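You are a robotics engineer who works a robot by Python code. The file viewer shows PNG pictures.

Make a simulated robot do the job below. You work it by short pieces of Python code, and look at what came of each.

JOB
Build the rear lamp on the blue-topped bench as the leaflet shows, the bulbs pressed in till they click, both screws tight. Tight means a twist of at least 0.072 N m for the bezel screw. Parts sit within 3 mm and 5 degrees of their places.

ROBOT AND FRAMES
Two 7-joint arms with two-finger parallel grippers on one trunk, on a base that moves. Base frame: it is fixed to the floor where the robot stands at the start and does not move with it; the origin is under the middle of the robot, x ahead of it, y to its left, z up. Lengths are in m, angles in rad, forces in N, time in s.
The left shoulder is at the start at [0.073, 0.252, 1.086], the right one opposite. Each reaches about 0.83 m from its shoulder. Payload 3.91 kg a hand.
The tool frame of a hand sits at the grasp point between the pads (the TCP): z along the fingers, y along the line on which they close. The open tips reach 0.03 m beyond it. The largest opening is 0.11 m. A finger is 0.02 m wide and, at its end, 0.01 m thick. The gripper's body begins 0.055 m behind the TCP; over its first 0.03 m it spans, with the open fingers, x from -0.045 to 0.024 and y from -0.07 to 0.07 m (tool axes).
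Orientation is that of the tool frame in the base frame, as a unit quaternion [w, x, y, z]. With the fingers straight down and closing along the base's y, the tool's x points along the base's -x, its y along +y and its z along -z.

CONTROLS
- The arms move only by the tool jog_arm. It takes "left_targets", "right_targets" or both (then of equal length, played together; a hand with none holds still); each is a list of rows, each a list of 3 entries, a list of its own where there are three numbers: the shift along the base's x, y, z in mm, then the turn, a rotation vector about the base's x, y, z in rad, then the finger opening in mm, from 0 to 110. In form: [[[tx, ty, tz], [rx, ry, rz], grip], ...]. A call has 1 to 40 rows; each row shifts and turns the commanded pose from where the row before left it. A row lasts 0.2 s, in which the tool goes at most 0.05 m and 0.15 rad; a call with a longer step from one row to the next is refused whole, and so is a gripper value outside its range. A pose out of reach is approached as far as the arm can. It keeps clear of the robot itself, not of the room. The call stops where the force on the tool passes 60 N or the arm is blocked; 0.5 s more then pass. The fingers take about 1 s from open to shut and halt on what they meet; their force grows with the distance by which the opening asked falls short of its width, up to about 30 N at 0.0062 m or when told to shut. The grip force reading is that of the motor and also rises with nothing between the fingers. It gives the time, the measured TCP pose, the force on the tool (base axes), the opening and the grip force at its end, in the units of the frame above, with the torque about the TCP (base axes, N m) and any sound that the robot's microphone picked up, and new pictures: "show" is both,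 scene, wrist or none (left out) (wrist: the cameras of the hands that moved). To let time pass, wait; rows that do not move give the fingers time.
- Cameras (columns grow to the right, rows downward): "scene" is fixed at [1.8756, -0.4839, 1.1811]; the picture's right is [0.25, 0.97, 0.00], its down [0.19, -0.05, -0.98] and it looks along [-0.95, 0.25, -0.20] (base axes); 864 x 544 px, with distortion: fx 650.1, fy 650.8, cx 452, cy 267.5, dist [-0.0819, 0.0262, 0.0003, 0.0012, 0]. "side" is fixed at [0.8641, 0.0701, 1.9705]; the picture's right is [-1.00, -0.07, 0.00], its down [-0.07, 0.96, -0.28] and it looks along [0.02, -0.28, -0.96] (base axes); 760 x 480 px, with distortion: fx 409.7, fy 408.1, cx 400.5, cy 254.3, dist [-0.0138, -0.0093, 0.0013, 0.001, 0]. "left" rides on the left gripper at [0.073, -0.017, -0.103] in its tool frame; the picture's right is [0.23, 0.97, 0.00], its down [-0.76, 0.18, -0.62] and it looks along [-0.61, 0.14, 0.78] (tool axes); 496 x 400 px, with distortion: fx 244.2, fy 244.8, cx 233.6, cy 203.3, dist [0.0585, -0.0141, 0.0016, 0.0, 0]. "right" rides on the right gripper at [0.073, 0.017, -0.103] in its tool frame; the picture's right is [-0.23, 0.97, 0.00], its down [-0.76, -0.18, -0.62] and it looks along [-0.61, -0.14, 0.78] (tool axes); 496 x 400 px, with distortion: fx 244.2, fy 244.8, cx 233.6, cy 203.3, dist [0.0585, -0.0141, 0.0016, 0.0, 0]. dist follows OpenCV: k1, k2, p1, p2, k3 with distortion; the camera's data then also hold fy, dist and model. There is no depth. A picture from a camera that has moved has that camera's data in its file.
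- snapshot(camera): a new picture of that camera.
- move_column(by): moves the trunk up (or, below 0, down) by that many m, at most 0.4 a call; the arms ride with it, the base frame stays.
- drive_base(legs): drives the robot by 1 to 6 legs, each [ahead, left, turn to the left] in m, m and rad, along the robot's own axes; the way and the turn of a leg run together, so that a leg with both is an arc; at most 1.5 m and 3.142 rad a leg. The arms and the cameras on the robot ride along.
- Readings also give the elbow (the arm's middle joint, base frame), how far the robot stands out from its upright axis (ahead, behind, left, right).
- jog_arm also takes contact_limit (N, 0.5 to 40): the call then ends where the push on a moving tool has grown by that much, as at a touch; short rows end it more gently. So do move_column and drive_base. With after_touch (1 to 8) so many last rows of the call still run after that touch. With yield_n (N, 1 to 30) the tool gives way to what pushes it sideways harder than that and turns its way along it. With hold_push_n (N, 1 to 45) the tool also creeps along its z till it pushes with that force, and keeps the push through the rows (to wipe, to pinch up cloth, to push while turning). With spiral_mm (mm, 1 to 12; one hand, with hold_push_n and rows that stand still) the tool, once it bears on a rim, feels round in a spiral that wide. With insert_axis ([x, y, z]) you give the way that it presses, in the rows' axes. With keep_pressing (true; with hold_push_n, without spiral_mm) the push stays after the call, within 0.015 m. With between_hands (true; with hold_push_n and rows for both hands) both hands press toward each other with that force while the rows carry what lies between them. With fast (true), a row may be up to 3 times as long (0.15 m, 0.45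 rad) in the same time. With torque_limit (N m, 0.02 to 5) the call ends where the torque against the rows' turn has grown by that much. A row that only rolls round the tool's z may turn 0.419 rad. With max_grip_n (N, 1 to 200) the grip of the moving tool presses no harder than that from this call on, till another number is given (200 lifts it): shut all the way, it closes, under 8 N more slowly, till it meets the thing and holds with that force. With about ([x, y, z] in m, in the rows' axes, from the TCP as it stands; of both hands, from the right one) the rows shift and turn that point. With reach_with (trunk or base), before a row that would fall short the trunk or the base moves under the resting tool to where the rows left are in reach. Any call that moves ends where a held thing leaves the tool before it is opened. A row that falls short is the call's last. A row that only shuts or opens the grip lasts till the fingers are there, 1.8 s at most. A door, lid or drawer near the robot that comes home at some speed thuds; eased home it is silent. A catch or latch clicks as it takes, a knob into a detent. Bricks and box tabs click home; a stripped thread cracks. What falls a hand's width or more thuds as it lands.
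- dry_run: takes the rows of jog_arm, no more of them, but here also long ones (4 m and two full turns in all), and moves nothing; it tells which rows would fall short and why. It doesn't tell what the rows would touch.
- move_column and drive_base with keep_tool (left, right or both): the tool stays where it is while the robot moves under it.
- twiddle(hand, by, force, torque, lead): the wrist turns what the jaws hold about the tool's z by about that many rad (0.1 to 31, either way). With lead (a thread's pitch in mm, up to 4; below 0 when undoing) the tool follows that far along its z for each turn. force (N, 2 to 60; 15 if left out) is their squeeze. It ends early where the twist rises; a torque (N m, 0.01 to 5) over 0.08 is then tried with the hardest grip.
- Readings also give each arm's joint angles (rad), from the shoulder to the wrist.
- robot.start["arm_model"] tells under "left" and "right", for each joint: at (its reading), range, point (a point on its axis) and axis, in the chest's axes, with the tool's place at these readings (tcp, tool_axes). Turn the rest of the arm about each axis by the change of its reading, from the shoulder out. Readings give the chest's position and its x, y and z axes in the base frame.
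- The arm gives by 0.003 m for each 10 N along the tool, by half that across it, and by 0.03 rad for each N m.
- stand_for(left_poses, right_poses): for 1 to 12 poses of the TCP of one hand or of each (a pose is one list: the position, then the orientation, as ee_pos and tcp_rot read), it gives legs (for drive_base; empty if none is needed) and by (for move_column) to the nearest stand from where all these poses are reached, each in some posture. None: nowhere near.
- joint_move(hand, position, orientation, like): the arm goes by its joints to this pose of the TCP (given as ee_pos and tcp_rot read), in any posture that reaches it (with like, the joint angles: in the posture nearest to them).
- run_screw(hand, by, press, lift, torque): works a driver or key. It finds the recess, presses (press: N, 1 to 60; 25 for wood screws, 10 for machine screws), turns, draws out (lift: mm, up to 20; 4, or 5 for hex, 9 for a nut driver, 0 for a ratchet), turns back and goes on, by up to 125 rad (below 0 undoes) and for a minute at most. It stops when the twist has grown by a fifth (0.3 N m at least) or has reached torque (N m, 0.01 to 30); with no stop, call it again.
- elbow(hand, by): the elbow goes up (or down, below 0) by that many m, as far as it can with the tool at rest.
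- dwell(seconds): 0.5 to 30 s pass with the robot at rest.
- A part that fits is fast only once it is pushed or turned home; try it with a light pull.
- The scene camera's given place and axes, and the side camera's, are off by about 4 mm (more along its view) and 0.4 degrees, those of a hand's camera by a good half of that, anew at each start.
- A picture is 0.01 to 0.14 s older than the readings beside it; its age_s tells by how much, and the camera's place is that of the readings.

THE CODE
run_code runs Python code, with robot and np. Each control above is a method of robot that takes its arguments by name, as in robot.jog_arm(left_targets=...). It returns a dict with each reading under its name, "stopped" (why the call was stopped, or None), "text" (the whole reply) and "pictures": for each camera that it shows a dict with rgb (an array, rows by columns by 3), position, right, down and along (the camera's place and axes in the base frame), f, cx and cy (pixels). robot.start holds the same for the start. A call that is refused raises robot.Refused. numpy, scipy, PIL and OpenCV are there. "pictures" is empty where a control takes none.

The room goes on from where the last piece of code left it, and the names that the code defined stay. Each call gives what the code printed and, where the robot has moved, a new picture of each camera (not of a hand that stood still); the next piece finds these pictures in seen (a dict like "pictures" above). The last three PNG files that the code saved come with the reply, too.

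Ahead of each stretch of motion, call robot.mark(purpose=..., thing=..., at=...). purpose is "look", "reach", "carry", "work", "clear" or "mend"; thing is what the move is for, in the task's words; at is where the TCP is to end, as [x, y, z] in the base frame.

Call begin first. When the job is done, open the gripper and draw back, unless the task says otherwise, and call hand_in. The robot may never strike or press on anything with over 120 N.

Request:
begin()

```text
The code runs in /workdir/runs/start0.
time: 0.0
left_ee_pos: [0.4336, 0.204, 1.0897]
left_tcp_rot: [0.0, -0.001, 1.0, 0.0]
left_wrist_force: [0.5, -0.4, 0.0]
left_torque: [-0.03, 0.0, 0.0]
left_gripper_width: 0.1099
left_grip_force: 0.1
left_joint angles: [2.272, 0.752, -1.155, 1.936, -1.243, 2.011, -1.859]
left_elbow: [0.332, 0.4622, 1.1422]
right_ee_pos: [0.3353, -0.145, 1.0559]
right_tcp_rot: [0.0, -0.001, 1.0, 0.001]
right_wrist_force: [-0.3, 0.0, 0.2]
right_torque: [-0.02, 0.01, 0.01]
right_gripper_width: 0.1101
right_grip_force: 0.1
right_joint angles: [2.112, 0.597, -0.979, 2.272, -1.157, 2.011, -1.37]
right_elbow: [0.3632, -0.4176, 1.1074]
trunk travel left (down, up): [-0.35, 0.164]
robot x, y, heading: [0.0031, -0.0003, 0.003]
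stands out: [0.48, 0.306, 0.533, 0.494]
chest position: [0.0563, -0.0001, 1.0959]
chest axes: [[0.8595, 0.0, -0.5112], [0.0, 1.0, 0.0], [0.5112, 0.0, 0.8595]]
at 0 s; pictures: scene, right, left, side
```

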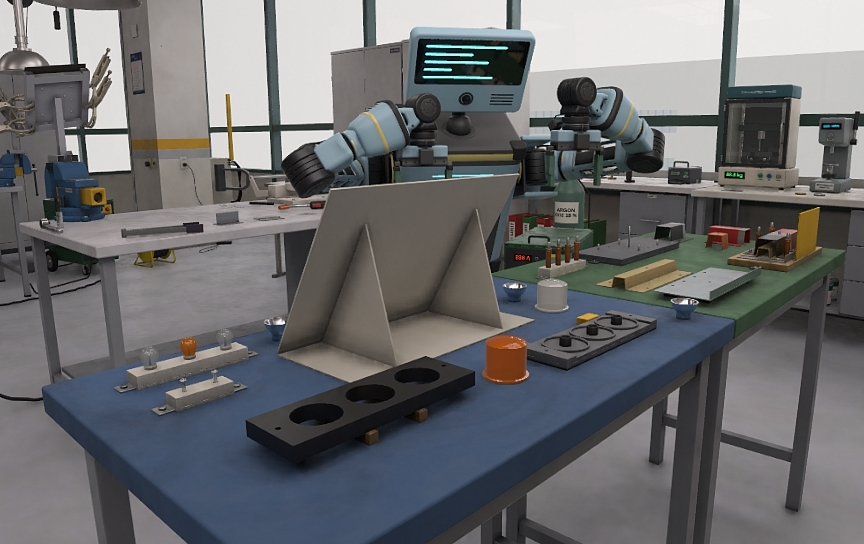

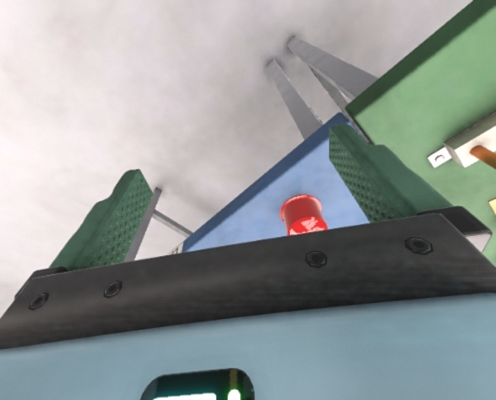

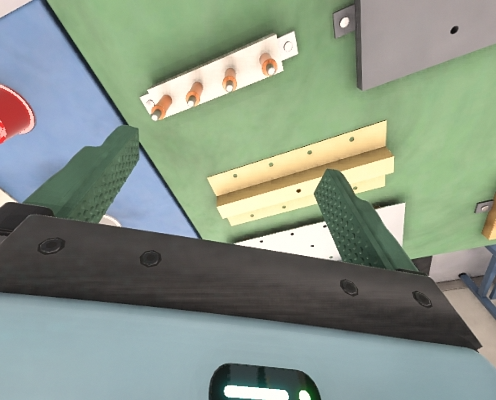

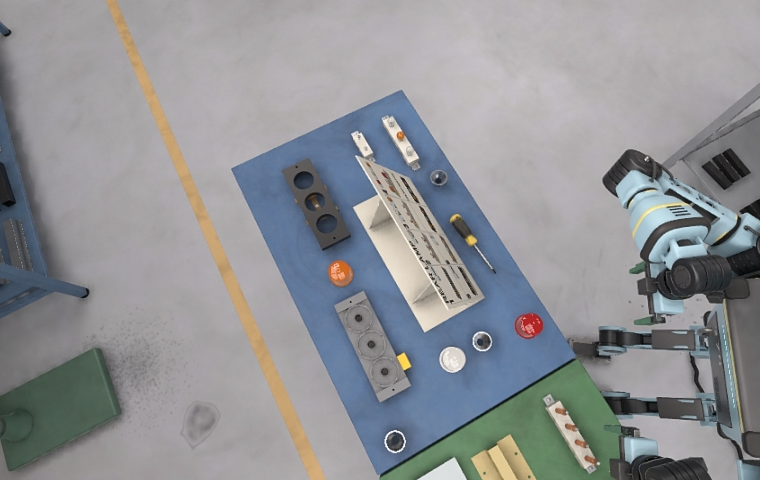

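```python
import numpy as np, cv2, json
from PIL import Image
print(robot.start.keys())
for k,v in robot.start.items():
    if k not in('pictures','text'): print(k, v)
for n,p in robot.start['pictures'].items():
    print(n,{k:v for k,v in p.items() if k!='rgb'})
print([m for m in dir(robot) if not m.startswith('_')])
def crop(p,box,s,name):
    im=Image.fromarray(p['rgb']).crop(box)
    im=im.resize((int(im.width*s),int(im.height*s)),Image.LANCZOS); im.save(name)
P=robot.start['pictures']
crop(P['side'],(220,80,600,480),3,'side_z.png')
crop(P['scene'],(30,240,450,500),3,'scene_z1.png')
crop(P['scene'],(400,220,760,420),3.5,'scene_z2.png')
```

```text
dict_keys(['stopped', 'text', 'time', 'left_ee_pos', 'left_tcp_rot', 'left_wrist_force', 'left_torque', 'left_gripper_width', 'left_grip_force', 'left_joint angles', 'left_elbow', 'right_ee_pos', 'right_tcp_rot', 'right_wrist_force', 'right_torque', 'right_gripper_width', 'right_grip_force', 'right_joint angles', 'right_elbow', 'trunk travel left (down, up)', 'robot x, y, heading', 'stands out', 'chest position', 'chest axes', 'pictures', 'arm_model'])
stopped None
time 0.0
left_ee_pos [0.4336, 0.204, 1.0897]
left_tcp_rot [0.0, -0.001, 1.0, 0.0]
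left_wrist_force [0.5, -0.4, 0.0]
left_torque [-0.03, 0.0, 0.0]
left_gripper_width 0.1099
left_grip_force 0.1
left_joint angles [2.272, 0.752, -1.155, 1.936, -1.243, 2.011, -1.859]
left_elbow [0.332, 0.4622, 1.1422]
right_ee_pos [0.3353, -0.145, 1.0559]
right_tcp_rot [0.0, -0.001, 1.0, 0.001]
right_wrist_force [-0.3, 0.0, 0.2]
right_torque [-0.02, 0.01, 0.01]
right_gripper_width 0.1101
right_grip_force 0.1
right_joint angles [2.112, 0.597, -0.979, 2.272, -1.157, 2.011, -1.37]
right_elbow [0.3632, -0.4176, 1.1074]
trunk travel left (down, up) [-0.35, 0.164]
robot x, y, heading [0.0031, -0.0003, 0.003]
stands out [0.48, 0.306, 0.533, 0.494]
chest position [0.0563, -0.0001, 1.0959]
chest axes [[0.8595, 0.0, -0.5112], [0.0, 1.0, 0.0], [0.5112, 0.0, 0.8595]]
arm_model {'left': {'at': [2.27312, 0.75154, -1.15541, 1.93487, -1.2432, 2.00992, -1.85825], 'range': [[-1.15192, 2.96706], [-0.40143, 2.56563], [-2.56563, 2.56563], [0.03491, 2.51327], [-2.86234, 2.86234], [-2.00713, 2.00713], [-3.00197, 3.00197]], 'point': [[0.02, 0.182, 0.0], [0.02, 0.252, 0.0], [0.0757, 0.3202, 0.0471], [0.2121, 0.4592, 0.1784], [0.2304, 0.3858, 0.2481], [0.2311, 0.2046, 0.3519], [0.2592, 0.2045, 0.3046]], 'axis': [[0.0, -1.0, 0.0], [-0.646, 0.0, 0.7633], [-0.5577, -0.6827, -0.472], [0.8014, -0.2949, -0.5204], [-0.0033, 0.8678, -0.4969], [0.8242, 0.2838, 0.4901], [-0.5112, 0.0002, 0.8595]], 'slides': [False, False, False, False, False, False, False], 'tcp': [0.3282, 0.2045, 0.1886], 'tool_axes': [[-0.8595, -0.0002, -0.5112], [-0.0001, 1.0, -0.0003], [0.5112, -0.0002, -0.8595]]}, 'right': {'at': [2.11115, 0.5962, -0.97913, 2.27294, -1.15768, 2.00992, -1.37043], 'range': [[-1.15192, 2.96706], [-0.40143, 2.56563], [-2.56563, 2.56563], [0.03491, 2.51327], [-2.86234, 2.86234], [-2.00713, 2.00713], [-3.00197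, 3.00197]], 'point': [[0.02, -0.182, 0.0], [0.02, -0.252, 0.0], [0.0908, -0.3081, 0.0425], [0.2595, -0.4183, 0.1632], [0.2414, -0.3306, 0.2137], [0.1636, -0.1454, 0.2708], [0.1918, -0.1453, 0.2236]], 'axis': [[0.0, -1.0, 0.0], [0.5144, 0.0, -0.8576], [0.7096, -0.5616, 0.4256], [-0.6955, -0.4615, 0.5506], [-0.3722, 0.887, 0.2733], [-0.8421, -0.1988, -0.5014], [0.5116, 0.0001, -0.8592]], 'slides': [False, False, False, False, False, False, False], 'tcp': [0.2608, -0.1453, 0.1076], 'tool_axes': [[-0.8592, 0.0002, -0.5116], [0.0001, 1.0, 0.0002], [0.5116, 0.0001, -0.8592]]}}
scene {'position': array([ 1.8756, -0.4839,  1.1811]), 'right': array([0.2514, 0.9679, 0.    ]), 'down': array([ 0.194 , -0.0504, -0.9797]), 'along': array([-0.9482,  0.2463, -0.2005]), 'f': 650.1, 'cx': 452.0, 'cy': 267.5, 'fy': 650.8, 'dist': array([-0.0819,  0.0262,  0.0003,  0.0012,  0.    ]), 'model': 'radial', 'age_s': 0.03}
right {'position': array([ 0.2617, -0.1288,  1.1578]), 'right': array([2.276e-01, 9.738e-01, 2.000e-04]), 'down': array([ 0.7609, -0.178 ,  0.6241]), 'along': array([ 0.6077, -0.1418, -0.7814]), 'f': 244.2, 'cx': 233.6, 'cy': 203.3, 'fy': 244.8, 'dist': array([ 0.0585, -0.0141,  0.0016,  0.    ,  0.    ]), 'model': 'radial', 'age_s': 0.023}
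left {'position': array([0.3622, 0.1869, 1.1933]), 'right': array([-2.281e-01,  9.736e-01,  3.000e-04]), 'down': array([0.7606, 0.1781, 0.6242]), 'along': array([ 0.6077,  0.1427, -0.7813]), 'f': 244.2, 'cx': 233.6, 'cy': 203.3, 'fy': 244.8, 'dist': array([ 0.0585, -0.0141,  0.0016,  0.    ,  0.    ]), 'model': 'radial', 'age_s': 0.033}
side {'position': array([0.8641, 0.0701, 1.9705]), 'right': array([-0.9973, -0.073 ,  0.    ]), 'down': array([-0.07  ,  0.9563, -0.2839]), 'along': array([ 0.0207, -0.2831, -0.9589]), 'f': 409.7, 'cx': 400.5, 'cy': 254.3, 'fy': 408.1, 'dist': array([-0.0138, -0.0093,  0.0013,  0.001 ,  0.    ]), 'model': 'radial', 'age_s': 0.034}
['Refused', 'start']
at 0 s; pictures: side_z.png, scene_z1.png, scene_z2.png
```

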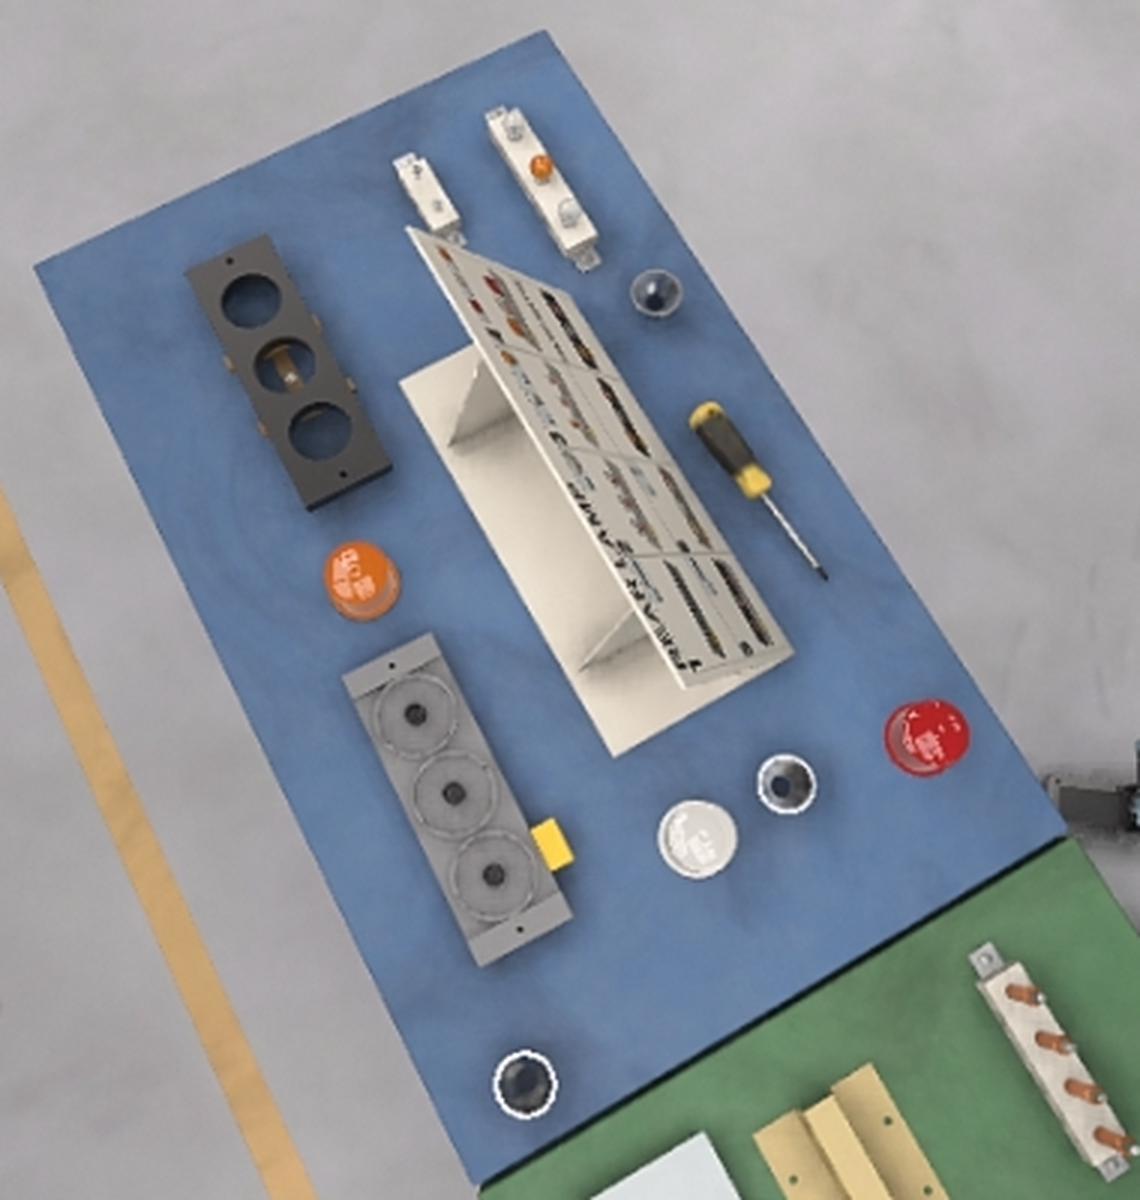

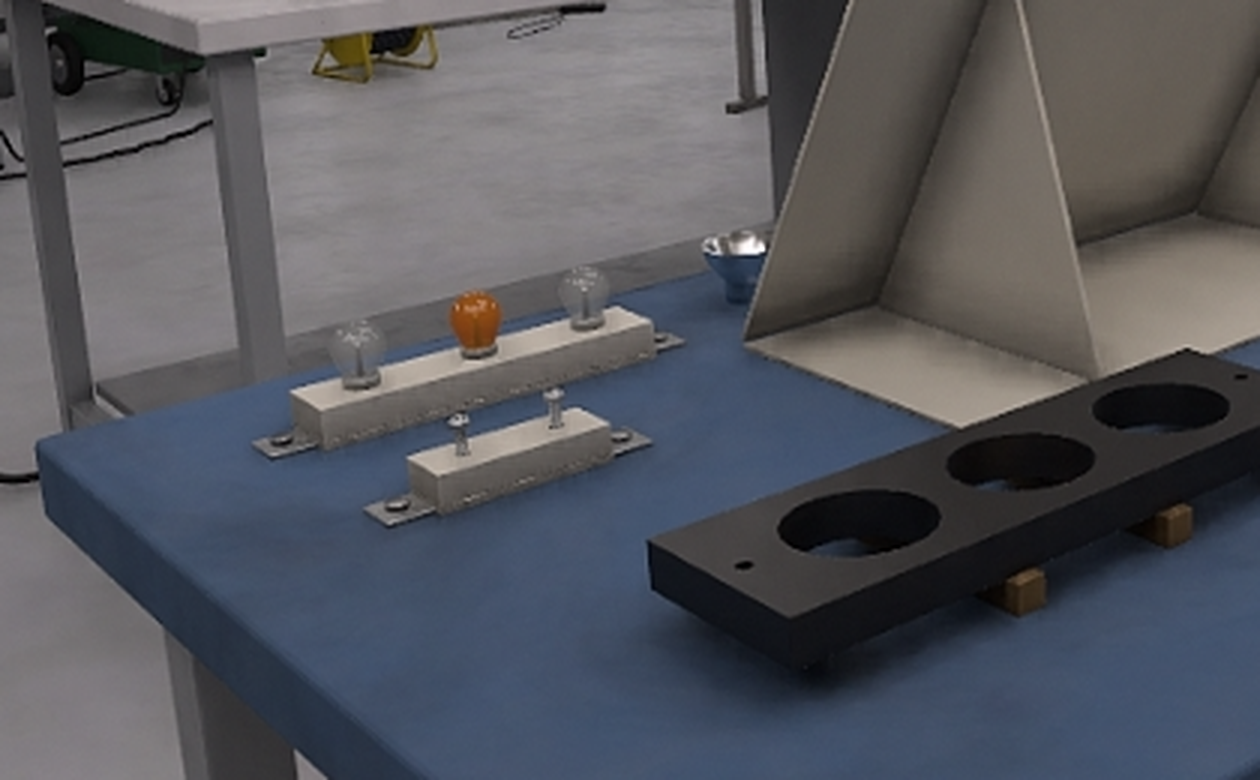

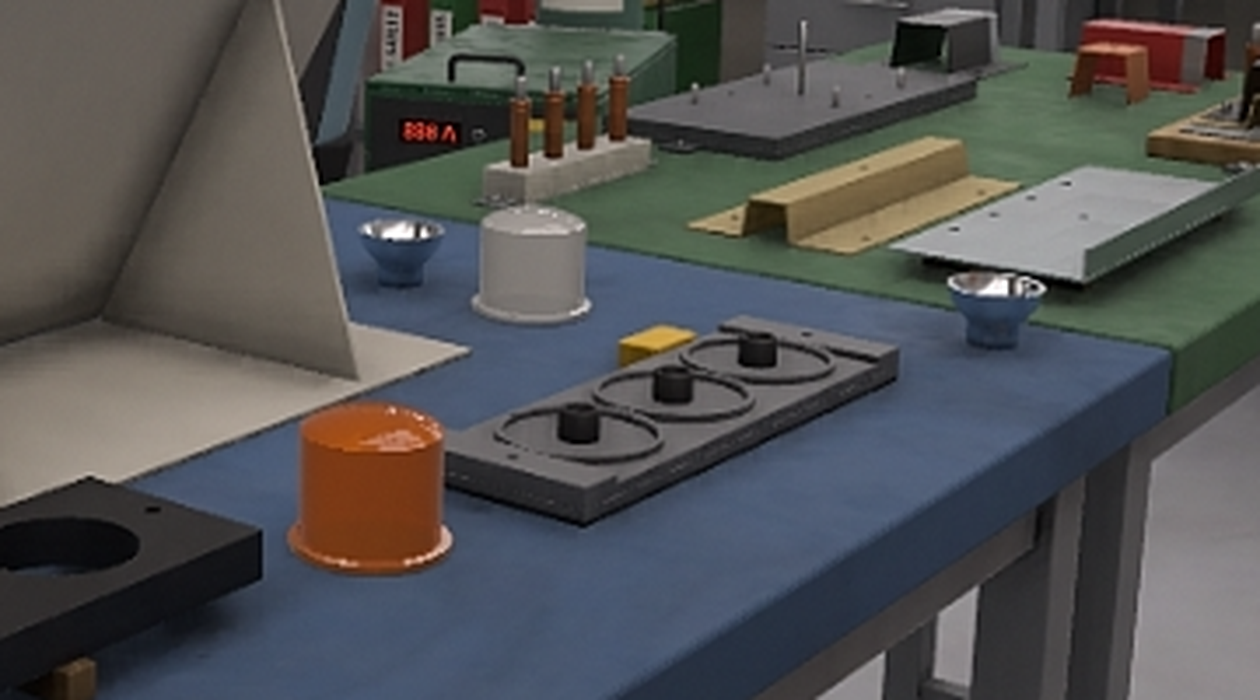

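```python
from scipy.spatial.transform import Rotation as Rot
np.set_printoptions(precision=4,suppress=True)
def K(p): return np.array([[p['f'],0,p['cx']],[0,p.get('fy',p['f']),p['cy']],[0,0,1.]])
def ray(p,uv):
    n=cv2.undistortPoints(np.array([[uv]],float),K(p),np.array(p['dist'],float))[0,0]
    d=n[0]*np.array(p['right'])+n[1]*np.array(p['down'])+np.array(p['along'])
    return np.array(p['position'],float),d/np.linalg.norm(d)
def onz(p,uv,z):
    o,d=ray(p,uv); return o+d*(z-o[2])/d[2]
def proj(p,X):
    X=np.atleast_2d(X)-np.array(p['position'])
    c=np.stack([X@p['right'],X@p['down'],X@p['along']],1)
    return cv2.projectPoints(c,np.zeros(3),np.zeros(3),K(p),np.array(p['dist'],float))[0][:,0]
def tri(obs):
    A=np.zeros((3,3));b=np.zeros(3);R=[]
    for p,uv in obs:
        o,d=ray(p,uv);M=np.eye(3)-np.outer(d,d);A+=M;b+=M@o;R.append((o,M))
    X=np.linalg.solve(A,b)
    return X,[round(float(np.linalg.norm(M@(X-o))),4) for o,M in R]
S=P['side'];C=P['scene']
sz=lambda x,y:(220+x/3-0.5,80+y/3-0.5)
c1=lambda x,y:(30+x/3-0.5,240+y/3-0.5)
c2=lambda x,y:(400+x/3.5-0.5,220+y/3.5-0.5)
pts={'corner_far_near':(sz(545,30),c1(38,442)),
'corner_green_back':(sz(480,1188),c2(1170,350)),
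'amber bulb':(sz(541,166),c1(476,315)),
'bulb A':(sz(514,130),c1(357,345)),
'bulb C':(sz(569,211),c1(584,290)),
'screw1':(sz(417,171),c1(458,418)),
'screw2':(sz(438,205),c1(554,394)),
'bezel hole1':(sz(230,261),c1(744,565)),
'bezel hole2':(sz(343,474),c1(1241,377)),
'sock1':(sz(415,714),c2(579,408)),
'sock2':(sz(454,793),c2(673,370)),
'sock3':(sz(493,875),c2(757,336)),
'hous hole1':(sz(392,665),c2(514,456)),
'hous hole2':(sz(520,929),c2(806,334)),
'refl far':(sz(525,1084),c2(996,286)),
'refl mid':(sz(787,784),c2(401,232)),
'refl right':(sz(657,293),c1(740,243)),
'amber lens':(sz(357,577),c2(372,415)),
'clear lens':(sz(699,837),c2(532,215)),
'leaf top1':(sz(407,228),(331,188)),
'leaf top2':(sz(684,688),(518,174)),
'leaf base back1':(sz(400,382),c1(957,428)),
'leaf base back2':(sz(616,757),c2(470,351)),
}
for k,(a,b) in pts.items(): print(k,*tri([(S,a),(C,b)]))
```

```text
corner_far_near [ 0.9281 -0.8309  0.8399] [0.0015, 0.0015]
corner_green_back [0.8979 0.3116 0.8482] [0.0012, 0.0012]
amber bulb [ 0.9174 -0.6308  0.884 ] [0.0013, 0.0013]
bulb A [ 0.9485 -0.6773  0.8811] [0.0048, 0.0048]
bulb C [ 0.8856 -0.5822  0.8832] [0.0017, 0.0017]
screw1 [ 1.0432 -0.6216  0.8773] [0.0024, 0.0024]
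screw2 [ 1.0181 -0.5846  0.8759] [0.0023, 0.0023]
bezel hole1 [ 1.2175 -0.5032  0.8787] [0.0005, 0.0005]
bezel hole2 [ 1.0781 -0.2882  0.8802] [0.0007, 0.0007]
sock1 [ 0.9876 -0.0706  0.8753] [0.0017, 0.0017]
sock2 [ 0.9465 -0.0043  0.8759] [0.0017, 0.0017]
sock3 [0.9065 0.0616 0.8767] [0.0022, 0.0022]
hous hole1 [ 1.0145 -0.1136  0.8658] [0.0007, 0.0007]
hous hole2 [0.8801 0.1042 0.8674] [0.0022, 0.0022]
refl far [0.8664 0.2241 0.8813] [0.0022, 0.0022]
refl mid [ 0.6572 -0.0339  0.8781] [0.0025, 0.0025]
refl right [ 0.7927 -0.5039  0.8753] [0.0038, 0.0038]
amber lens [ 1.0489 -0.1876  0.9003] [0.0033, 0.0033]
clear lens [0.7342 0.0165 0.9021] [0.004, 0.004]
leaf top1 [ 1.0072 -0.4213  1.1118] [0.0019, 0.0019]
leaf top2 [ 0.7744 -0.0734  1.1117] [0.0026, 0.0026]
leaf base back1 [ 1.0385 -0.4048  0.8499] [0.0073, 0.0073]
leaf base back2 [ 0.8058 -0.0491  0.8489] [0.0022, 0.0022]
at 0 s; pictures: none, as the robot has not moved
```

```python
ZT=0.846
for nm,uv in dict(c1=sz(545,30),c2=sz(34,266),c3=sz(480,1188),c4=sz(1068,836)).items(): print(nm,onz(S,uv,ZT))
a=onz(S,sz(545,30),ZT);b=onz(S,sz(1068,836),ZT);c=onz(S,sz(34,266),ZT);d=onz(S,sz(480,1188),ZT)
print(np.degrees(np.arctan2(*(b-a)[[1,0]])),np.degrees(np.arctan2(*(d-c)[[1,0]])),np.degrees(np.arctan2(*(c-a)[[1,0]])),np.degrees(np.arctan2(*(d-b)[[1,0]])))
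TH=np.radians(32.5)
N=np.array([np.cos(TH),np.sin(TH),0]);U=np.array([-np.sin(TH),np.cos(TH),0]);Z=np.array([0,0,1.])
def B(X): X=np.asarray(X); return np.array([X@N,X@U,X[2]])
def W(n,u,z): return n*N+u*U+z*Z
for x in (a,b,c,d): print(B(x))
for k,(p,q) in pts.items(): print(k,B(tri([(S,p),(C,q)])[0]))
print('red',B(onz(S,sz(930,737),0.9)),'driver',B(onz(S,sz(705,407),0.86)),B(onz(S,sz(826,578),0.85)))
print('leaf front',B(onz(S,sz(570,292),0.85)),B(onz(S,sz(793,655),0.85)))
def rect(p,O,ex,ey,w,h,res,name=None,interp=cv2.INTER_CUBIC):
    xs=np.arange(0,w,res);ys=np.arange(0,h,res)
    G=O+xs[None,:,None]*ex+ys[:,None,None]*ey
    uv=proj(p,G.reshape(-1,3)).reshape(len(ys),len(xs),2).astype(np.float32)
    im=cv2.remap(p['rgb'],uv[...,0],uv[...,1],interp)
    dep=(G-np.array(p['position']))@np.array(p['along'])
    im[dep<0.01]=0
    if name: Image.fromarray(im).save(name)
    return im
t1=tri([(S,pts['leaf top1'][0]),(C,pts['leaf top1'][1])])[0];t2=tri([(S,pts['leaf top2'][0]),(C,pts['leaf top2'][1])])[0]
b2=onz(S,sz(793,655),0.85)
ex=(t1-t2)/np.linalg.norm(t1-t2);ey=(b2-t2)/np.linalg.norm(b2-t2);print(np.linalg.norm(t1-t2),np.linalg.norm(b2-t2),ey)
rect(S,t2-0.01*ex-0.01*ey,ex,ey,0.44,0.32,0.0004,'leaf.png')
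crop(S,(540,120,760,480),3.5,'rob.png')
crop(C,(0,0,864,544),1.8,'sc.png')
```

```text
c1 [ 0.9276 -0.8241  0.846 ]
c2 [ 1.4282 -0.5003  0.846 ]
c3 [0.8987 0.3131 0.846 ]
c4 [ 0.4018 -0.0069  0.846 ]
122.75619397333735 123.0661164486184 32.89428085752509 32.78371918559011
[ 0.3395 -1.1934  0.846 ]
[ 0.3352 -0.2218  0.846 ]
[ 0.9358 -1.1893  0.846 ]
[ 0.9262 -0.2188  0.846 ]
corner_far_near [ 0.3363 -1.1994  0.8399]
corner_green_back [ 0.9247 -0.2197  0.8482]
amber bulb [ 0.4348 -1.0249  0.884 ]
bulb A [ 0.436  -1.0809  0.8811]
bulb C [ 0.4341 -0.9668  0.8832]
screw1 [ 0.5458 -1.0847  0.8773]
screw2 [ 0.5445 -1.04    0.8759]
bezel hole1 [ 0.7565 -1.0786  0.8787]
bezel hole2 [ 0.7544 -0.8223  0.8802]
sock1 [ 0.795  -0.5902  0.8753]
sock2 [ 0.796  -0.5122  0.8759]
sock3 [ 0.7976 -0.4351  0.8767]
hous hole1 [ 0.7946 -0.6409  0.8658]
hous hole2 [ 0.7983 -0.385   0.8674]
refl far [ 0.8511 -0.2765  0.8813]
refl mid [ 0.536  -0.3817  0.8781]
refl right [ 0.3978 -0.8509  0.8753]
amber lens [ 0.7838 -0.7218  0.9003]
clear lens [ 0.6281 -0.3806  0.9021]
leaf top1 [ 0.6231 -0.8965  1.1118]
leaf top2 [ 0.6137 -0.478   1.1117]
leaf base back1 [ 0.6583 -0.8993  0.8499]
leaf base back2 [ 0.6533 -0.4744  0.8489]
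red [ 0.4129 -0.3562  0.9   ] driver [ 0.4156 -0.725   0.86  ] [ 0.4002 -0.5249  0.85  ]
leaf front [ 0.4688 -0.9003  0.85  ] [ 0.466 -0.477  0.85 ]
0.41860312322364485 0.30051825212025735 [-0.4161 -0.2613 -0.871 ]
at 0 s; pictures: leaf.png, rob.png, sc.png
```

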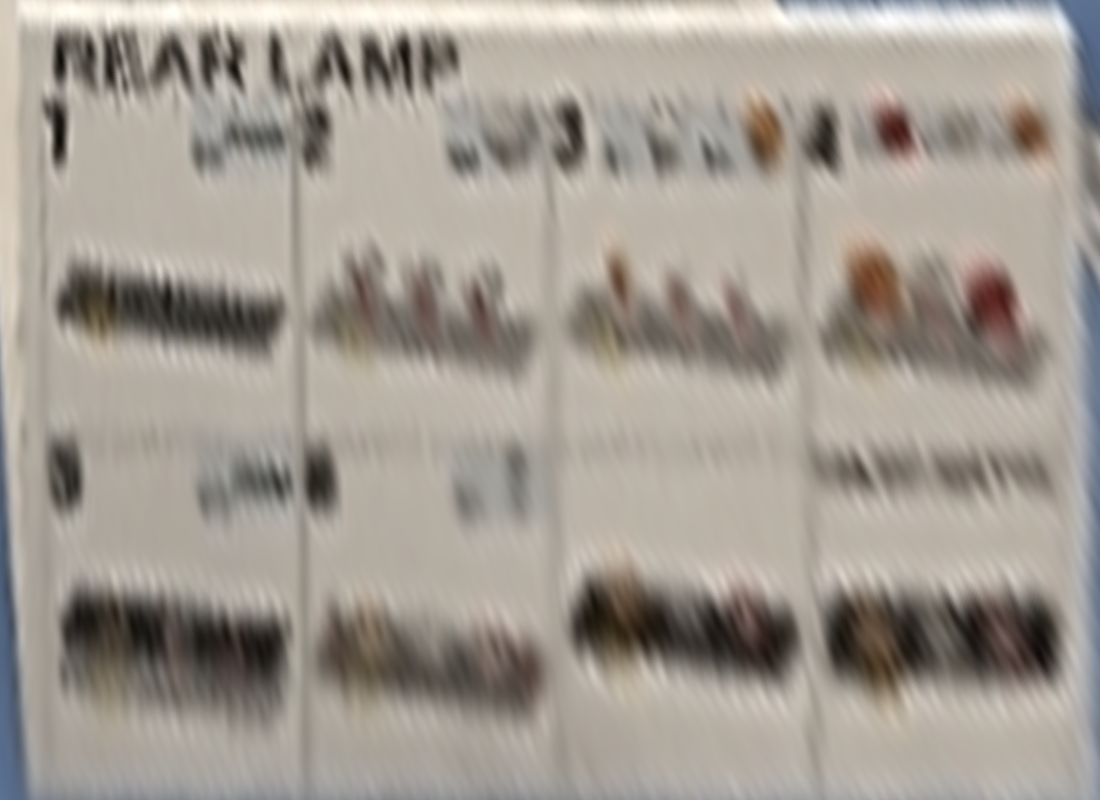

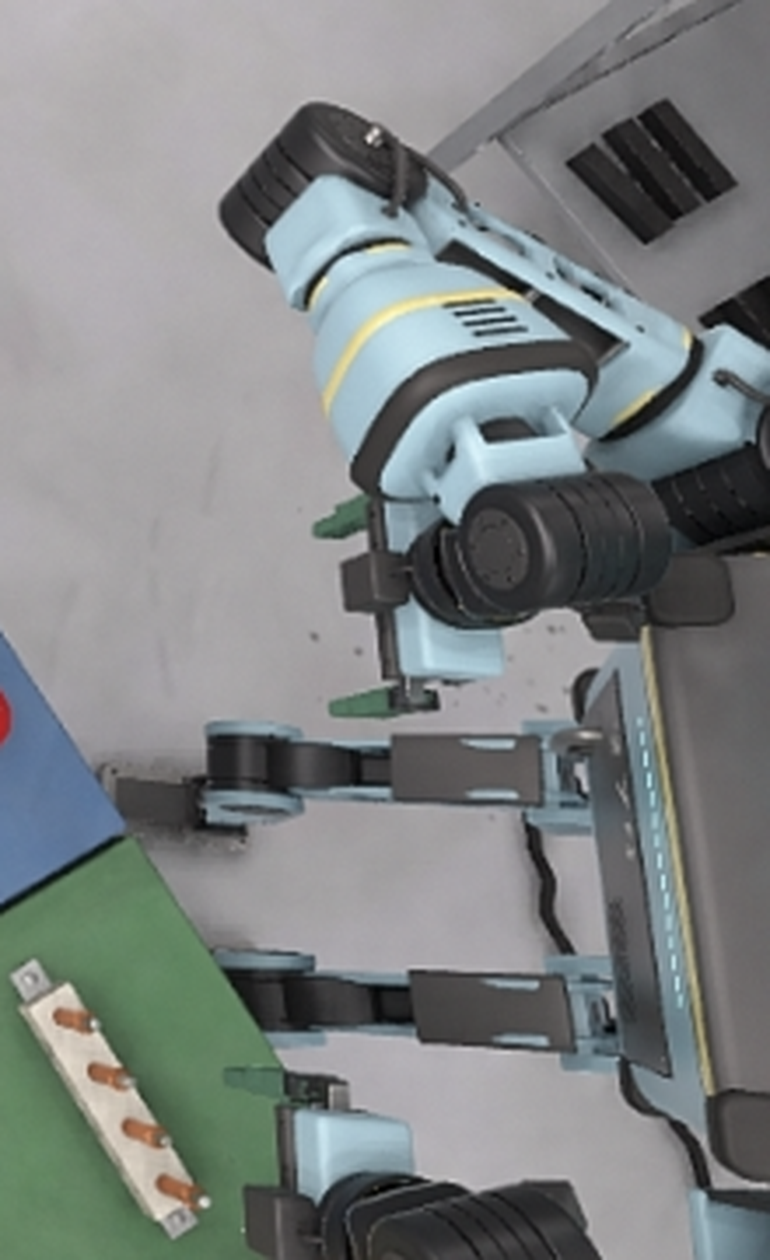

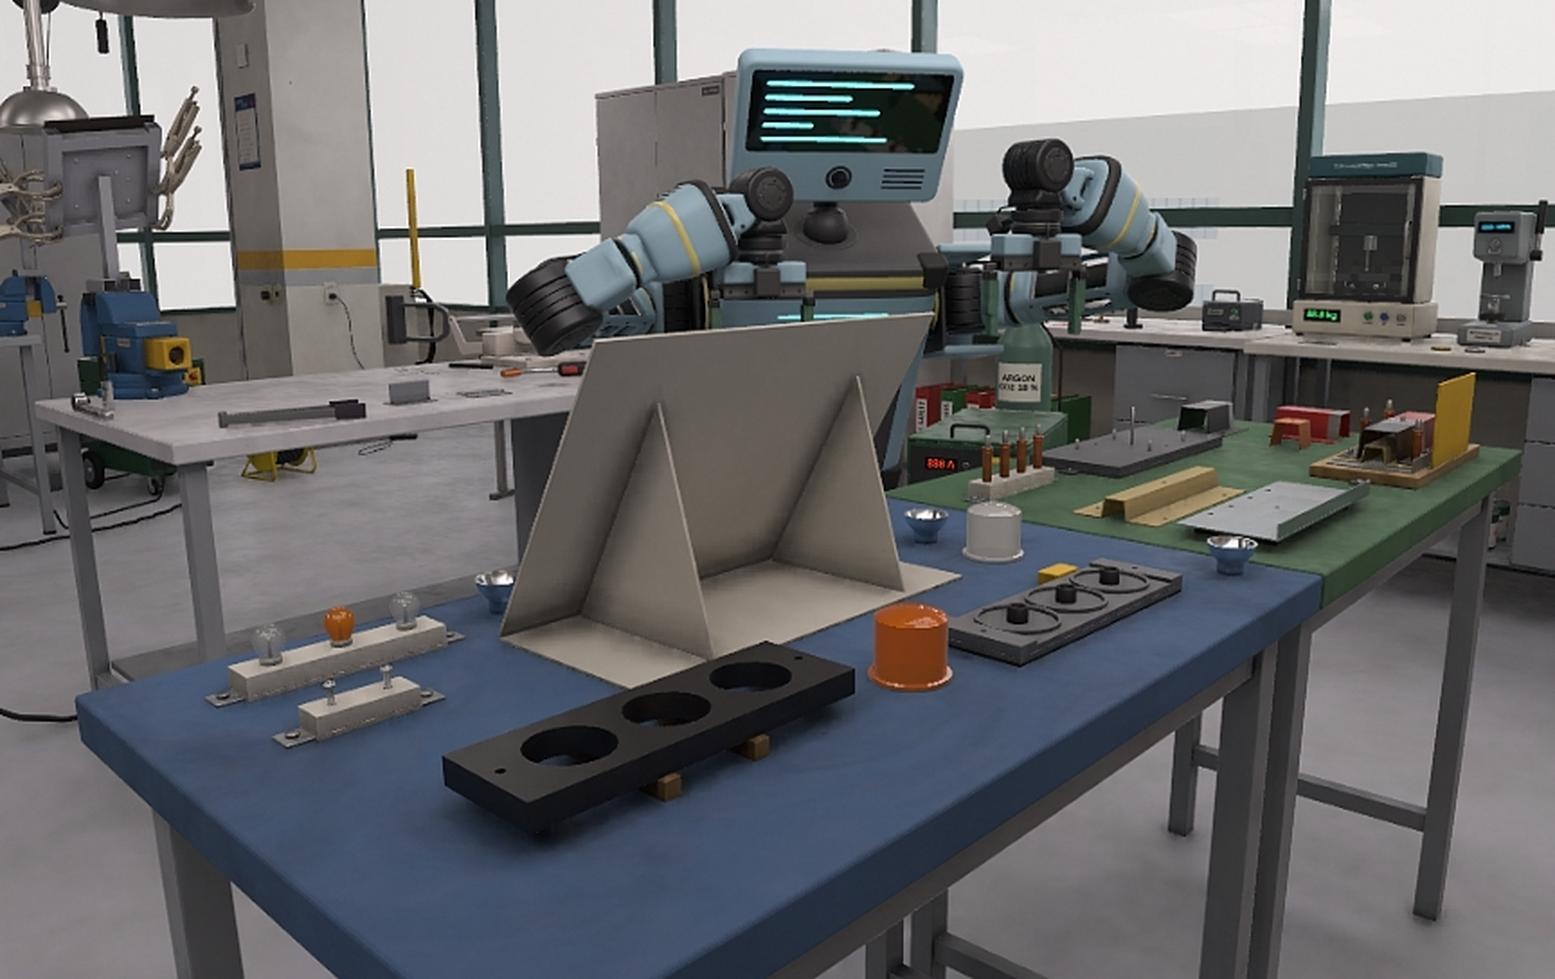

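```python
st=robot.start
for tgt in [(0.60,-0.25,0.88),(0.66,-0.25,0.88),(0.70,-0.25,0.88),(0.74,-0.25,0.88),(0.30,-0.19,0.88),(0.26,-0.19,0.88),(0.30,0.1,0.88),(0.30,-0.19,1.0)]:
    d=(np.array(tgt)-st['right_ee_pos'])*1000
    r=robot.dry_run(right_targets=[[list(d),[0,0,0],110]])
    print(tgt,r['text'])
print(r.keys())
print(robot.stand_for(right_poses=[[0.9,-0.25,0.88,0,0,1,0]]))
print(robot.stand_for(right_poses=[[0.5,-0.25,0.3,0,0,1,0]]))
for nm,uv,z in [('knee R',(599,340),0.45),('knee L',(602,405),0.45),('foot',(570,345),0.02),('chest',(724,300),1.1),('chest2',(742,432),1.1),('rack',(88,292),0),('cart',(120,412),0.1),('cart2',(100,348),0.1)]:
    X=onz(S,uv,z);print(nm,X,B(X))
print(tri([(S,(724,300)),(C,(430,159))]),tri([(S,(742,432)),(C,(519,157))]))
```

```text
(0.6, -0.25, 0.88) every row is in reach
(0.66, -0.25, 0.88) every row is in reach
(0.7, -0.25, 0.88) every row is in reach
(0.74, -0.25, 0.88) right hand would fall short: row 1 (row 1: joint 7 at its end (1 is at the shoulder); short by 0.027 m and 0.0 rad; no clear posture reaches the last pose from here; it does with the base 0.1 m ahead and 0.0 to the left; it does with the tool turned by [0.0, -0.524, 0.0] rad about the base axes; with reach_with the robot looks for a place from which the rows are in reach)
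(0.3, -0.19, 0.88) right hand would fall short: row 1 (row 1: joint 4 at its end (1 is at the shoulder); short by 0.059 m and 0.0 rad; the last pose is in reach with the trunk moved by 0.1 m; with reach_with the robot looks for a place from which the rows are in reach)
(0.26, -0.19, 0.88) right hand would fall short: row 1 (row 1: joint 4 at its end (1 is at the shoulder); short by 0.106 m and 0.0 rad; the last pose is in reach with the trunk moved by 0.15 m; with reach_with the robot looks for a place from which the rows are in reach)
(0.3, 0.1, 0.88) every row is in reach
(0.3, -0.19, 1.0) right hand would fall short: row 1 (row 1: the arm would meet the robot's body; short by 0.04 m and 0.0 rad; another posture of the arm reaches the last pose; with reach_with the robot looks for a place from which the rows are in reach)
dict_keys(['stopped', 'text', 'right hand would fall short', 'pictures'])
{'stopped': None, 'text': 'legs: [[0.225, -0.225, 0.0], [0.0, 0.0, 0.524]]\nby: 0.0', 'legs': [[0.225, -0.225, 0.0], [0.0, 0.0, 0.524]], 'by': 0.0, 'pictures': {}}
{'stopped': None, 'text': 'legs: []\nby: -0.3', 'legs': [], 'by': -0.3, 'pictures': {}}
knee R [ 0.1499 -0.1052  0.45  ] [ 0.0699 -0.1693  0.45  ]
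knee L [0.153  0.1204 0.45  ] [0.1937 0.0193 0.45  ]
foot [ 0.0852 -0.122   0.02  ] [ 0.0064 -0.1487  0.02  ]
chest [ 0.1764 -0.1354  1.1   ] [ 0.076 -0.209  1.1  ]
chest2 [0.1774 0.1325 1.1   ] [0.2208 0.0164 1.1   ]
rack [ 2.4353 -0.2057  0.    ] [ 1.9434 -1.482   0.    ]
cart [2.063  0.3169 0.1   ] [ 1.9102 -0.8412  0.1   ]
cart2 [2.2258 0.057  0.1   ] [ 1.9078 -1.1479  0.1   ]
(array([ 0.2006, -0.1188,  1.1233]), [0.0112, 0.0112]) (array([0.1978, 0.1348, 1.123 ]), [0.0044, 0.0044])
at 0 s; pictures: scene, side
```

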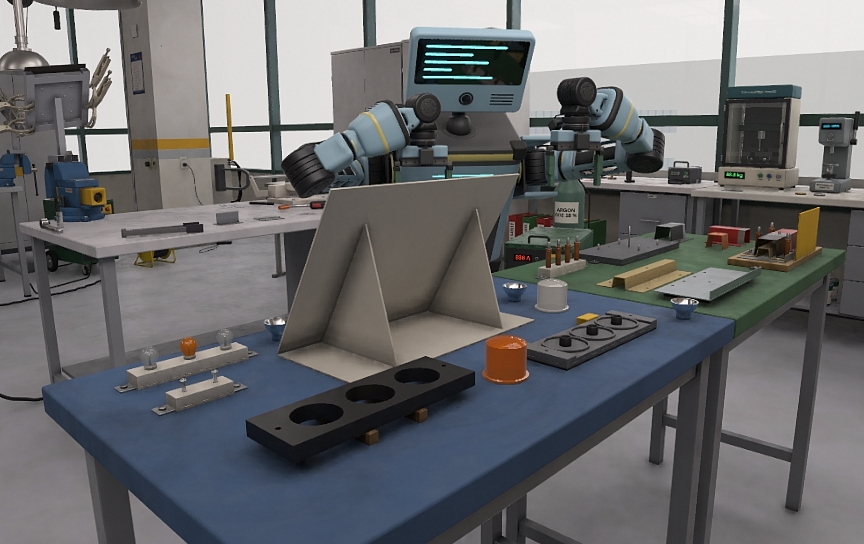

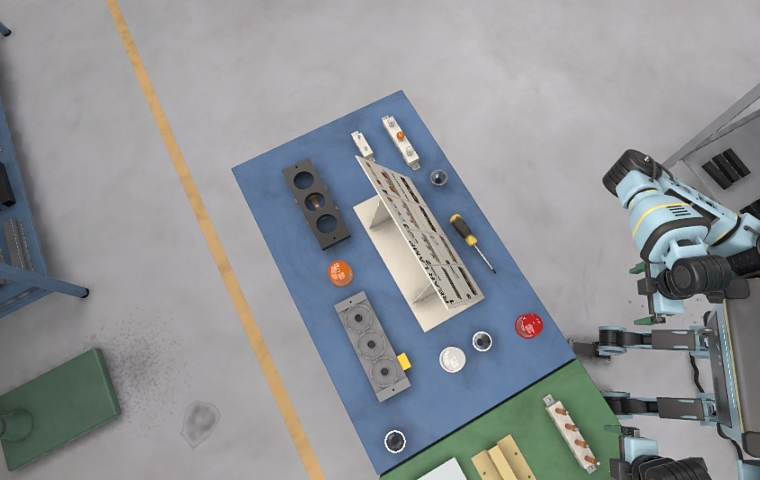

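```python
import pickle, time
TH=np.radians(32.85)
N=np.array([np.cos(TH),np.sin(TH),0]);U=np.array([-np.sin(TH),np.cos(TH),0])
RB=np.stack([N,U,Z],1)   # bench->base
ST={'r':robot.start}
LOG=[]  # (name, pic, reading)
def q2R(q): return Rot.from_quat([q[1],q[2],q[3],q[0]]).as_matrix()
def R2q(R):
    q=Rot.from_matrix(R).as_quat(); return [float(q[3]),float(q[0]),float(q[1]),float(q[2])]
def pose(h): r=ST['r']; return np.array(r[h+'_ee_pos'],float),q2R(r[h+'_tcp_rot'])
def Rtool(yaw,tilt=0.):
    # yaw (deg, from +N towards +U) of the direction in which the hand camera looks (-x tool); tilt (deg) of the fingers towards it
    return RB@Rot.from_euler('z',yaw,degrees=True).as_matrix()@Rot.from_euler('y',-tilt,degrees=True).as_matrix()@np.diag([-1.,1,-1])
def yawtilt(R):
    M=RB.T@R; y=M[:,1]; yaw=np.degrees(np.arctan2(-y[0],y[1])); f=np.array([np.cos(np.radians(yaw)),np.sin(np.radians(yaw)),0])
    return round(float(yaw),2),round(float(np.degrees(np.arctan2(M[:,2]@f,-M[2,2]))),2),round(float(np.degrees(np.arcsin(y[2]))),2)
def basepose():
    x,y,h=ST['r']['robot x, y, heading']; b=B([x,y,0]); return b[0],b[1],np.degrees(h-TH)
def rep(r=None,hands=('left','right')):
    if r is not None and 'left_ee_pos' in r: ST['r']=r
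    r=ST['r']
    print('t',r['time'],'stopped:',r['stopped'],'| base',np.round(basepose(),4),'chest',B(r['chest position']))
    for h in hands:
        p,R=pose(h)
        print(' ',h,'tcp',B(p),yawtilt(R),'w',r[h+'_gripper_width'],'gf',r[h+'_grip_force'],'F',B(np.array(r[h+'_wrist_force'])).round(1),'T',B(np.array(r[h+'_torque'])).round(3),'elb',B(r[h+'_elbow']).round(3),'q',r[h+'_joint angles'])
    known=set(robot.start.keys())
    for k,v in r.items():
        if k not in known: print('  >>',k,':',v)
def leg_to(n,u,hd,frm=None):
    n0,u0,h0=frm if frm is not None else basepose()
    th=np.radians(hd-h0); th=(th+np.pi)%(2*np.pi)-np.pi
    c,s=np.cos(np.radians(h0)),np.sin(np.radians(h0))
    d=np.array([c*(n-n0)+s*(u-u0),-s*(n-n0)+c*(u-u0)])
    V=np.eye(2) if abs(th)<1e-6 else np.array([[np.sin(th),-(1-np.cos(th))],[1-np.cos(th),np.sin(th)]])/th
    a=np.linalg.solve(V,d); return [float(a[0]),float(a[1]),float(th)]
for k,(p,q) in pts.items(): print(k,B(tri([(S,p),(C,q)])[0]))
print(basepose(),leg_to(-0.06,-0.92,0))
robot.mark(purpose='reach',thing='reflector in front of the leaflet',at=list(W(0.393,-0.853,0.89)))
r=robot.drive_base(legs=[leg_to(-0.06,-0.92,0)])
rep(r);print(r['text'])
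```

```text
corner_far_near [ 0.3289 -1.2015  0.8399]
corner_green_back [ 0.9234 -0.2253  0.8482]
amber bulb [ 0.4285 -1.0275  0.884 ]
bulb A [ 0.4294 -1.0835  0.8811]
bulb C [ 0.4282 -0.9694  0.8832]
screw1 [ 0.5392 -1.0881  0.8773]
screw2 [ 0.5382 -1.0433  0.8759]
bezel hole1 [ 0.7499 -1.0832  0.8787]
bezel hole2 [ 0.7493 -0.8269  0.8802]
sock1 [ 0.7914 -0.595   0.8753]
sock2 [ 0.7928 -0.5171  0.8759]
sock3 [ 0.7949 -0.4399  0.8767]
hous hole1 [ 0.7907 -0.6457  0.8658]
hous hole2 [ 0.7959 -0.3898  0.8674]
refl far [ 0.8494 -0.2817  0.8813]
refl mid [ 0.5337 -0.385   0.8781]
refl right [ 0.3926 -0.8533  0.8753]
amber lens [ 0.7794 -0.7266  0.9003]
clear lens [ 0.6258 -0.3844  0.9021]
leaf top1 [ 0.6176 -0.9003  1.1118]
leaf top2 [ 0.6108 -0.4817  1.1117]
leaf base back1 [ 0.6528 -0.9033  0.8499]
leaf base back2 [ 0.6503 -0.4784  0.8489]
(np.float64(0.002441557556087784), np.float64(-0.0019335968298253507), np.float64(-32.67811266146076)) [0.20106561600149545, -0.9108505406003725, 0.5703406592801374]
t 8.4 stopped: None | base [-0.0498 -0.9209  1.1264] chest [ 0.0078 -0.916   1.0951]
  left tcp [ 0.3807 -0.7053  1.09  ] (1.12, 0.0, 0.0) w 0.1099 gf 0.0 F [-0.3 -0.1 -0.2] T [-0.019 -0.011  0.02 ] elb [ 0.272 -0.453  1.139] q [2.272, 0.752, -1.155, 1.936, -1.243, 2.011, -1.859]
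  right tcp [ 0.2887 -1.0566  1.0546] (1.23, 0.0, 0.0) w 0.1101 gf 0.1 F [ 0.3  0.4 -0.2] T [ 0.036  0.037 -0.01 ] elb [ 0.322 -1.329  1.104] q [2.112, 0.597, -0.979, 2.272, -1.157, 2.011, -1.37]
time: 8.4
left_ee_pos: [0.7024, -0.386, 1.09]
left_tcp_rot: [0.0, -0.292, 0.956, 0.0]
left_wrist_force: [-0.2, -0.2, -0.2]
left_torque: [-0.01, -0.02, 0.02]
left_gripper_width: 0.1099
left_grip_force: 0.0
left_joint angles: [2.272, 0.752, -1.155, 1.936, -1.243, 2.011, -1.859]
left_elbow: [0.4748, -0.2332, 1.1387]
right_ee_pos: [0.8157, -0.731, 1.0546]
right_tcp_rot: [0.0, -0.293, 0.956, 0.0]
right_wrist_force: [0.0, 0.5, -0.2]
right_torque: [0.01, 0.05, -0.01]
right_gripper_width: 0.1101
right_grip_force: 0.1
right_joint angles: [2.112, 0.597, -0.979, 2.272, -1.157, 2.011, -1.37]
right_elbow: [0.9914, -0.9417, 1.1035]
trunk travel left (down, up): [-0.35, 0.164]
robot x, y, heading: [0.4577, -0.8007, 0.593]
stands out: [0.481, 0.306, 0.534, 0.494]
chest position: [0.5034, -0.7653, 1.0951]
chest axes: [[0.7125, 0.4807, -0.5112], [-0.5595, 0.8289, -0.0004], [0.4235, 0.2863, 0.8595]]
at 8 s; pictures: scene, right, left, side
```

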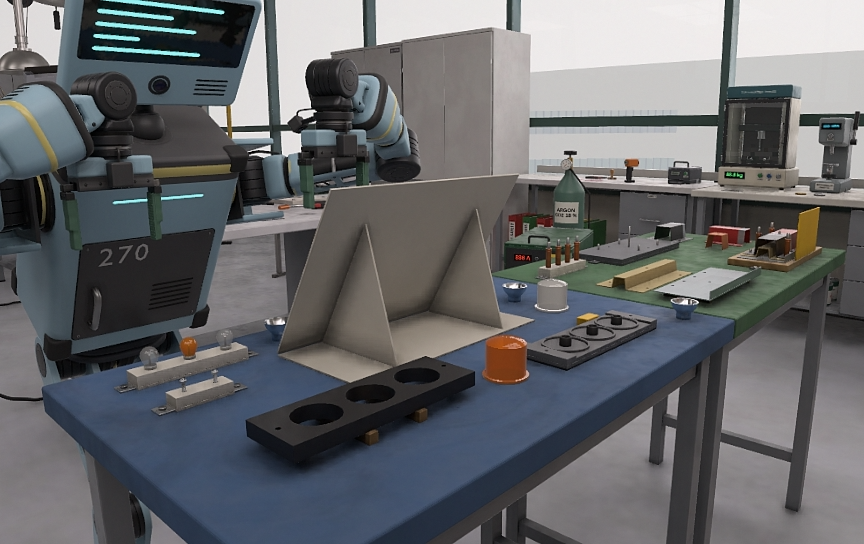

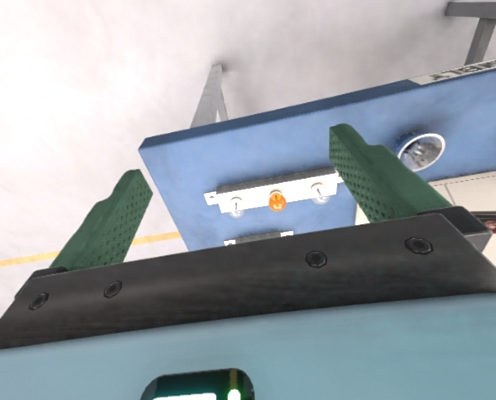

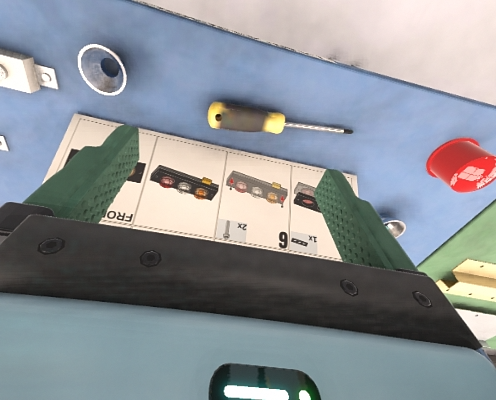

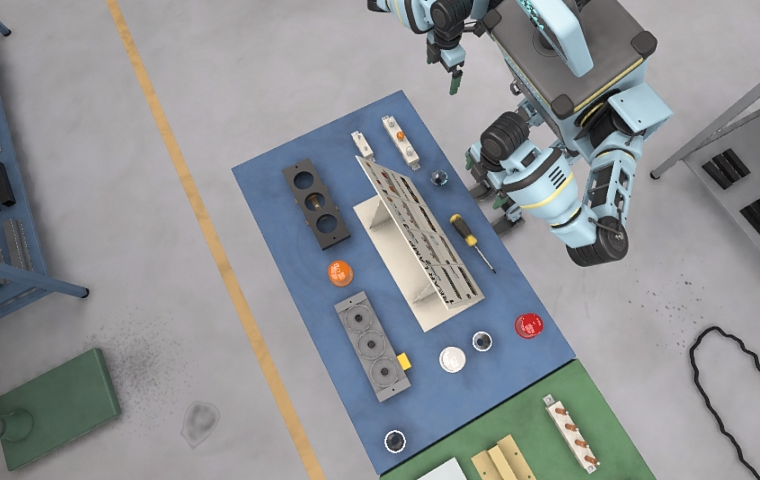

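```python
PICS={}
def keep(tag,pics=None):
    pics=pics if pics is not None else seen
    for k,p in pics.items(): PICS[tag+'_'+k]=dict(p,reading={a:b for a,b in ST['r'].items() if a not in('pictures','arm_model')})
keep('s0',robot.start['pictures']); keep('s1')
from scipy.spatial.transform import Slerp
from scipy.interpolate import PchipInterpolator
def path(h,wps,v=0.22,w=0.65,n=None,start=None,blend=0.03):
    """wps: list of (pos or None, R or None, grip or None) in base frame; corners are rounded, speed eased"""
    p0,R0=start[:2] if start else pose(h)
    g0=start[2] if start else GRIP[h]
    Ps=[p0];Rs=[R0];Gs=[g0]
    for p,R,g in wps:
        Ps.append(np.array(p,float) if p is not None else Ps[-1]);Rs.append(R if R is not None else Rs[-1]);Gs.append(g if g is not None else Gs[-1])
    d=[max(np.linalg.norm(Ps[i+1]-Ps[i])/v,Rot.from_matrix(Rs[i+1]@Rs[i].T).magnitude()/w,1e-4) for i in range(len(Ps)-1)]
    T=np.concatenate([[0],np.cumsum(d)]);Ps=np.array(Ps)
    sl=Slerp(T,Rot.from_matrix(np.array(Rs)))
    tot=T[-1]
    if n is None: n=max(2,int(np.ceil(tot/0.2+1.5)))
    wt=np.ones(n)
    if n>=6: wt[0]=wt[-1]=0.4; wt[1]=wt[-2]=0.85
    elif n>=3: wt[0]=wt[-1]=0.55
    ts=np.concatenate([[0],np.cumsum(wt)])/wt.sum()*tot; ts[-1]=tot
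    def Pf(t):
        hw=min(blend/v,t,tot-t)
        tt=np.linspace(t-hw,t+hw,21)
        return np.array([np.interp(tt,T,Ps[:,k]).mean() for k in range(3)])
    PP=[Pf(t) for t in ts];RR=sl(np.clip(ts,0,tot)).as_matrix()
    rows=[]
    for i in range(n):
        rows.append([[float(x) for x in (PP[i+1]-PP[i])*1000],[float(x) for x in Rot.from_matrix(RR[i+1]@RR[i].T).as_rotvec()],float(np.interp(ts[i+1],T,Gs))])
    return rows
GRIP={'left':110.,'right':110.}
def go(h,wps,show=None,dry=False,hold=0,quiet=False,v=0.22,w=0.65,blend=0.03,**kw):
    rows=path(h,wps,v=v,w=w,blend=blend)
    rows+= [[[0,0,0],[0,0,0],rows[-1][2]]]*hold
    d=robot.dry_run(**{h+'_targets':rows})
    if dry or 'every row is in reach' not in d['text']:
        print('DRY',len(rows),d['text']); return None
    if show: kw['show']=show
    r=robot.jog_arm(**{h+'_targets':rows},**kw); GRIP[h]=rows[-1][2]; ST['r']=r
    if not quiet: rep(r,(h,))
    return r
L=PICS['s1_left']
t1=W(0.6176,-0.9003,1.1118);t2=W(0.6108,-0.4817,1.1117);b2=onz(S,sz(793,655),0.85)
ex=(t1-t2)/np.linalg.norm(t1-t2);ey=(b2-t2)/np.linalg.norm(b2-t2)
rect(L,t2-0.01*ex-0.01*ey,ex,ey,0.44,0.32,0.0004,'leaf.png')
crop(L,(0,0,496,260),3,'l.png')
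crop(PICS['s1_right'],(130,60,496,260),4,'r.png')
go('left',[(W(0.42,-0.70,1.10),Rtool(0,38),110)],dry=True)
```

```text
DRY 7 every row is in reach
at 8 s; pictures: scene, side, leaf.png, l.png, r.png
```

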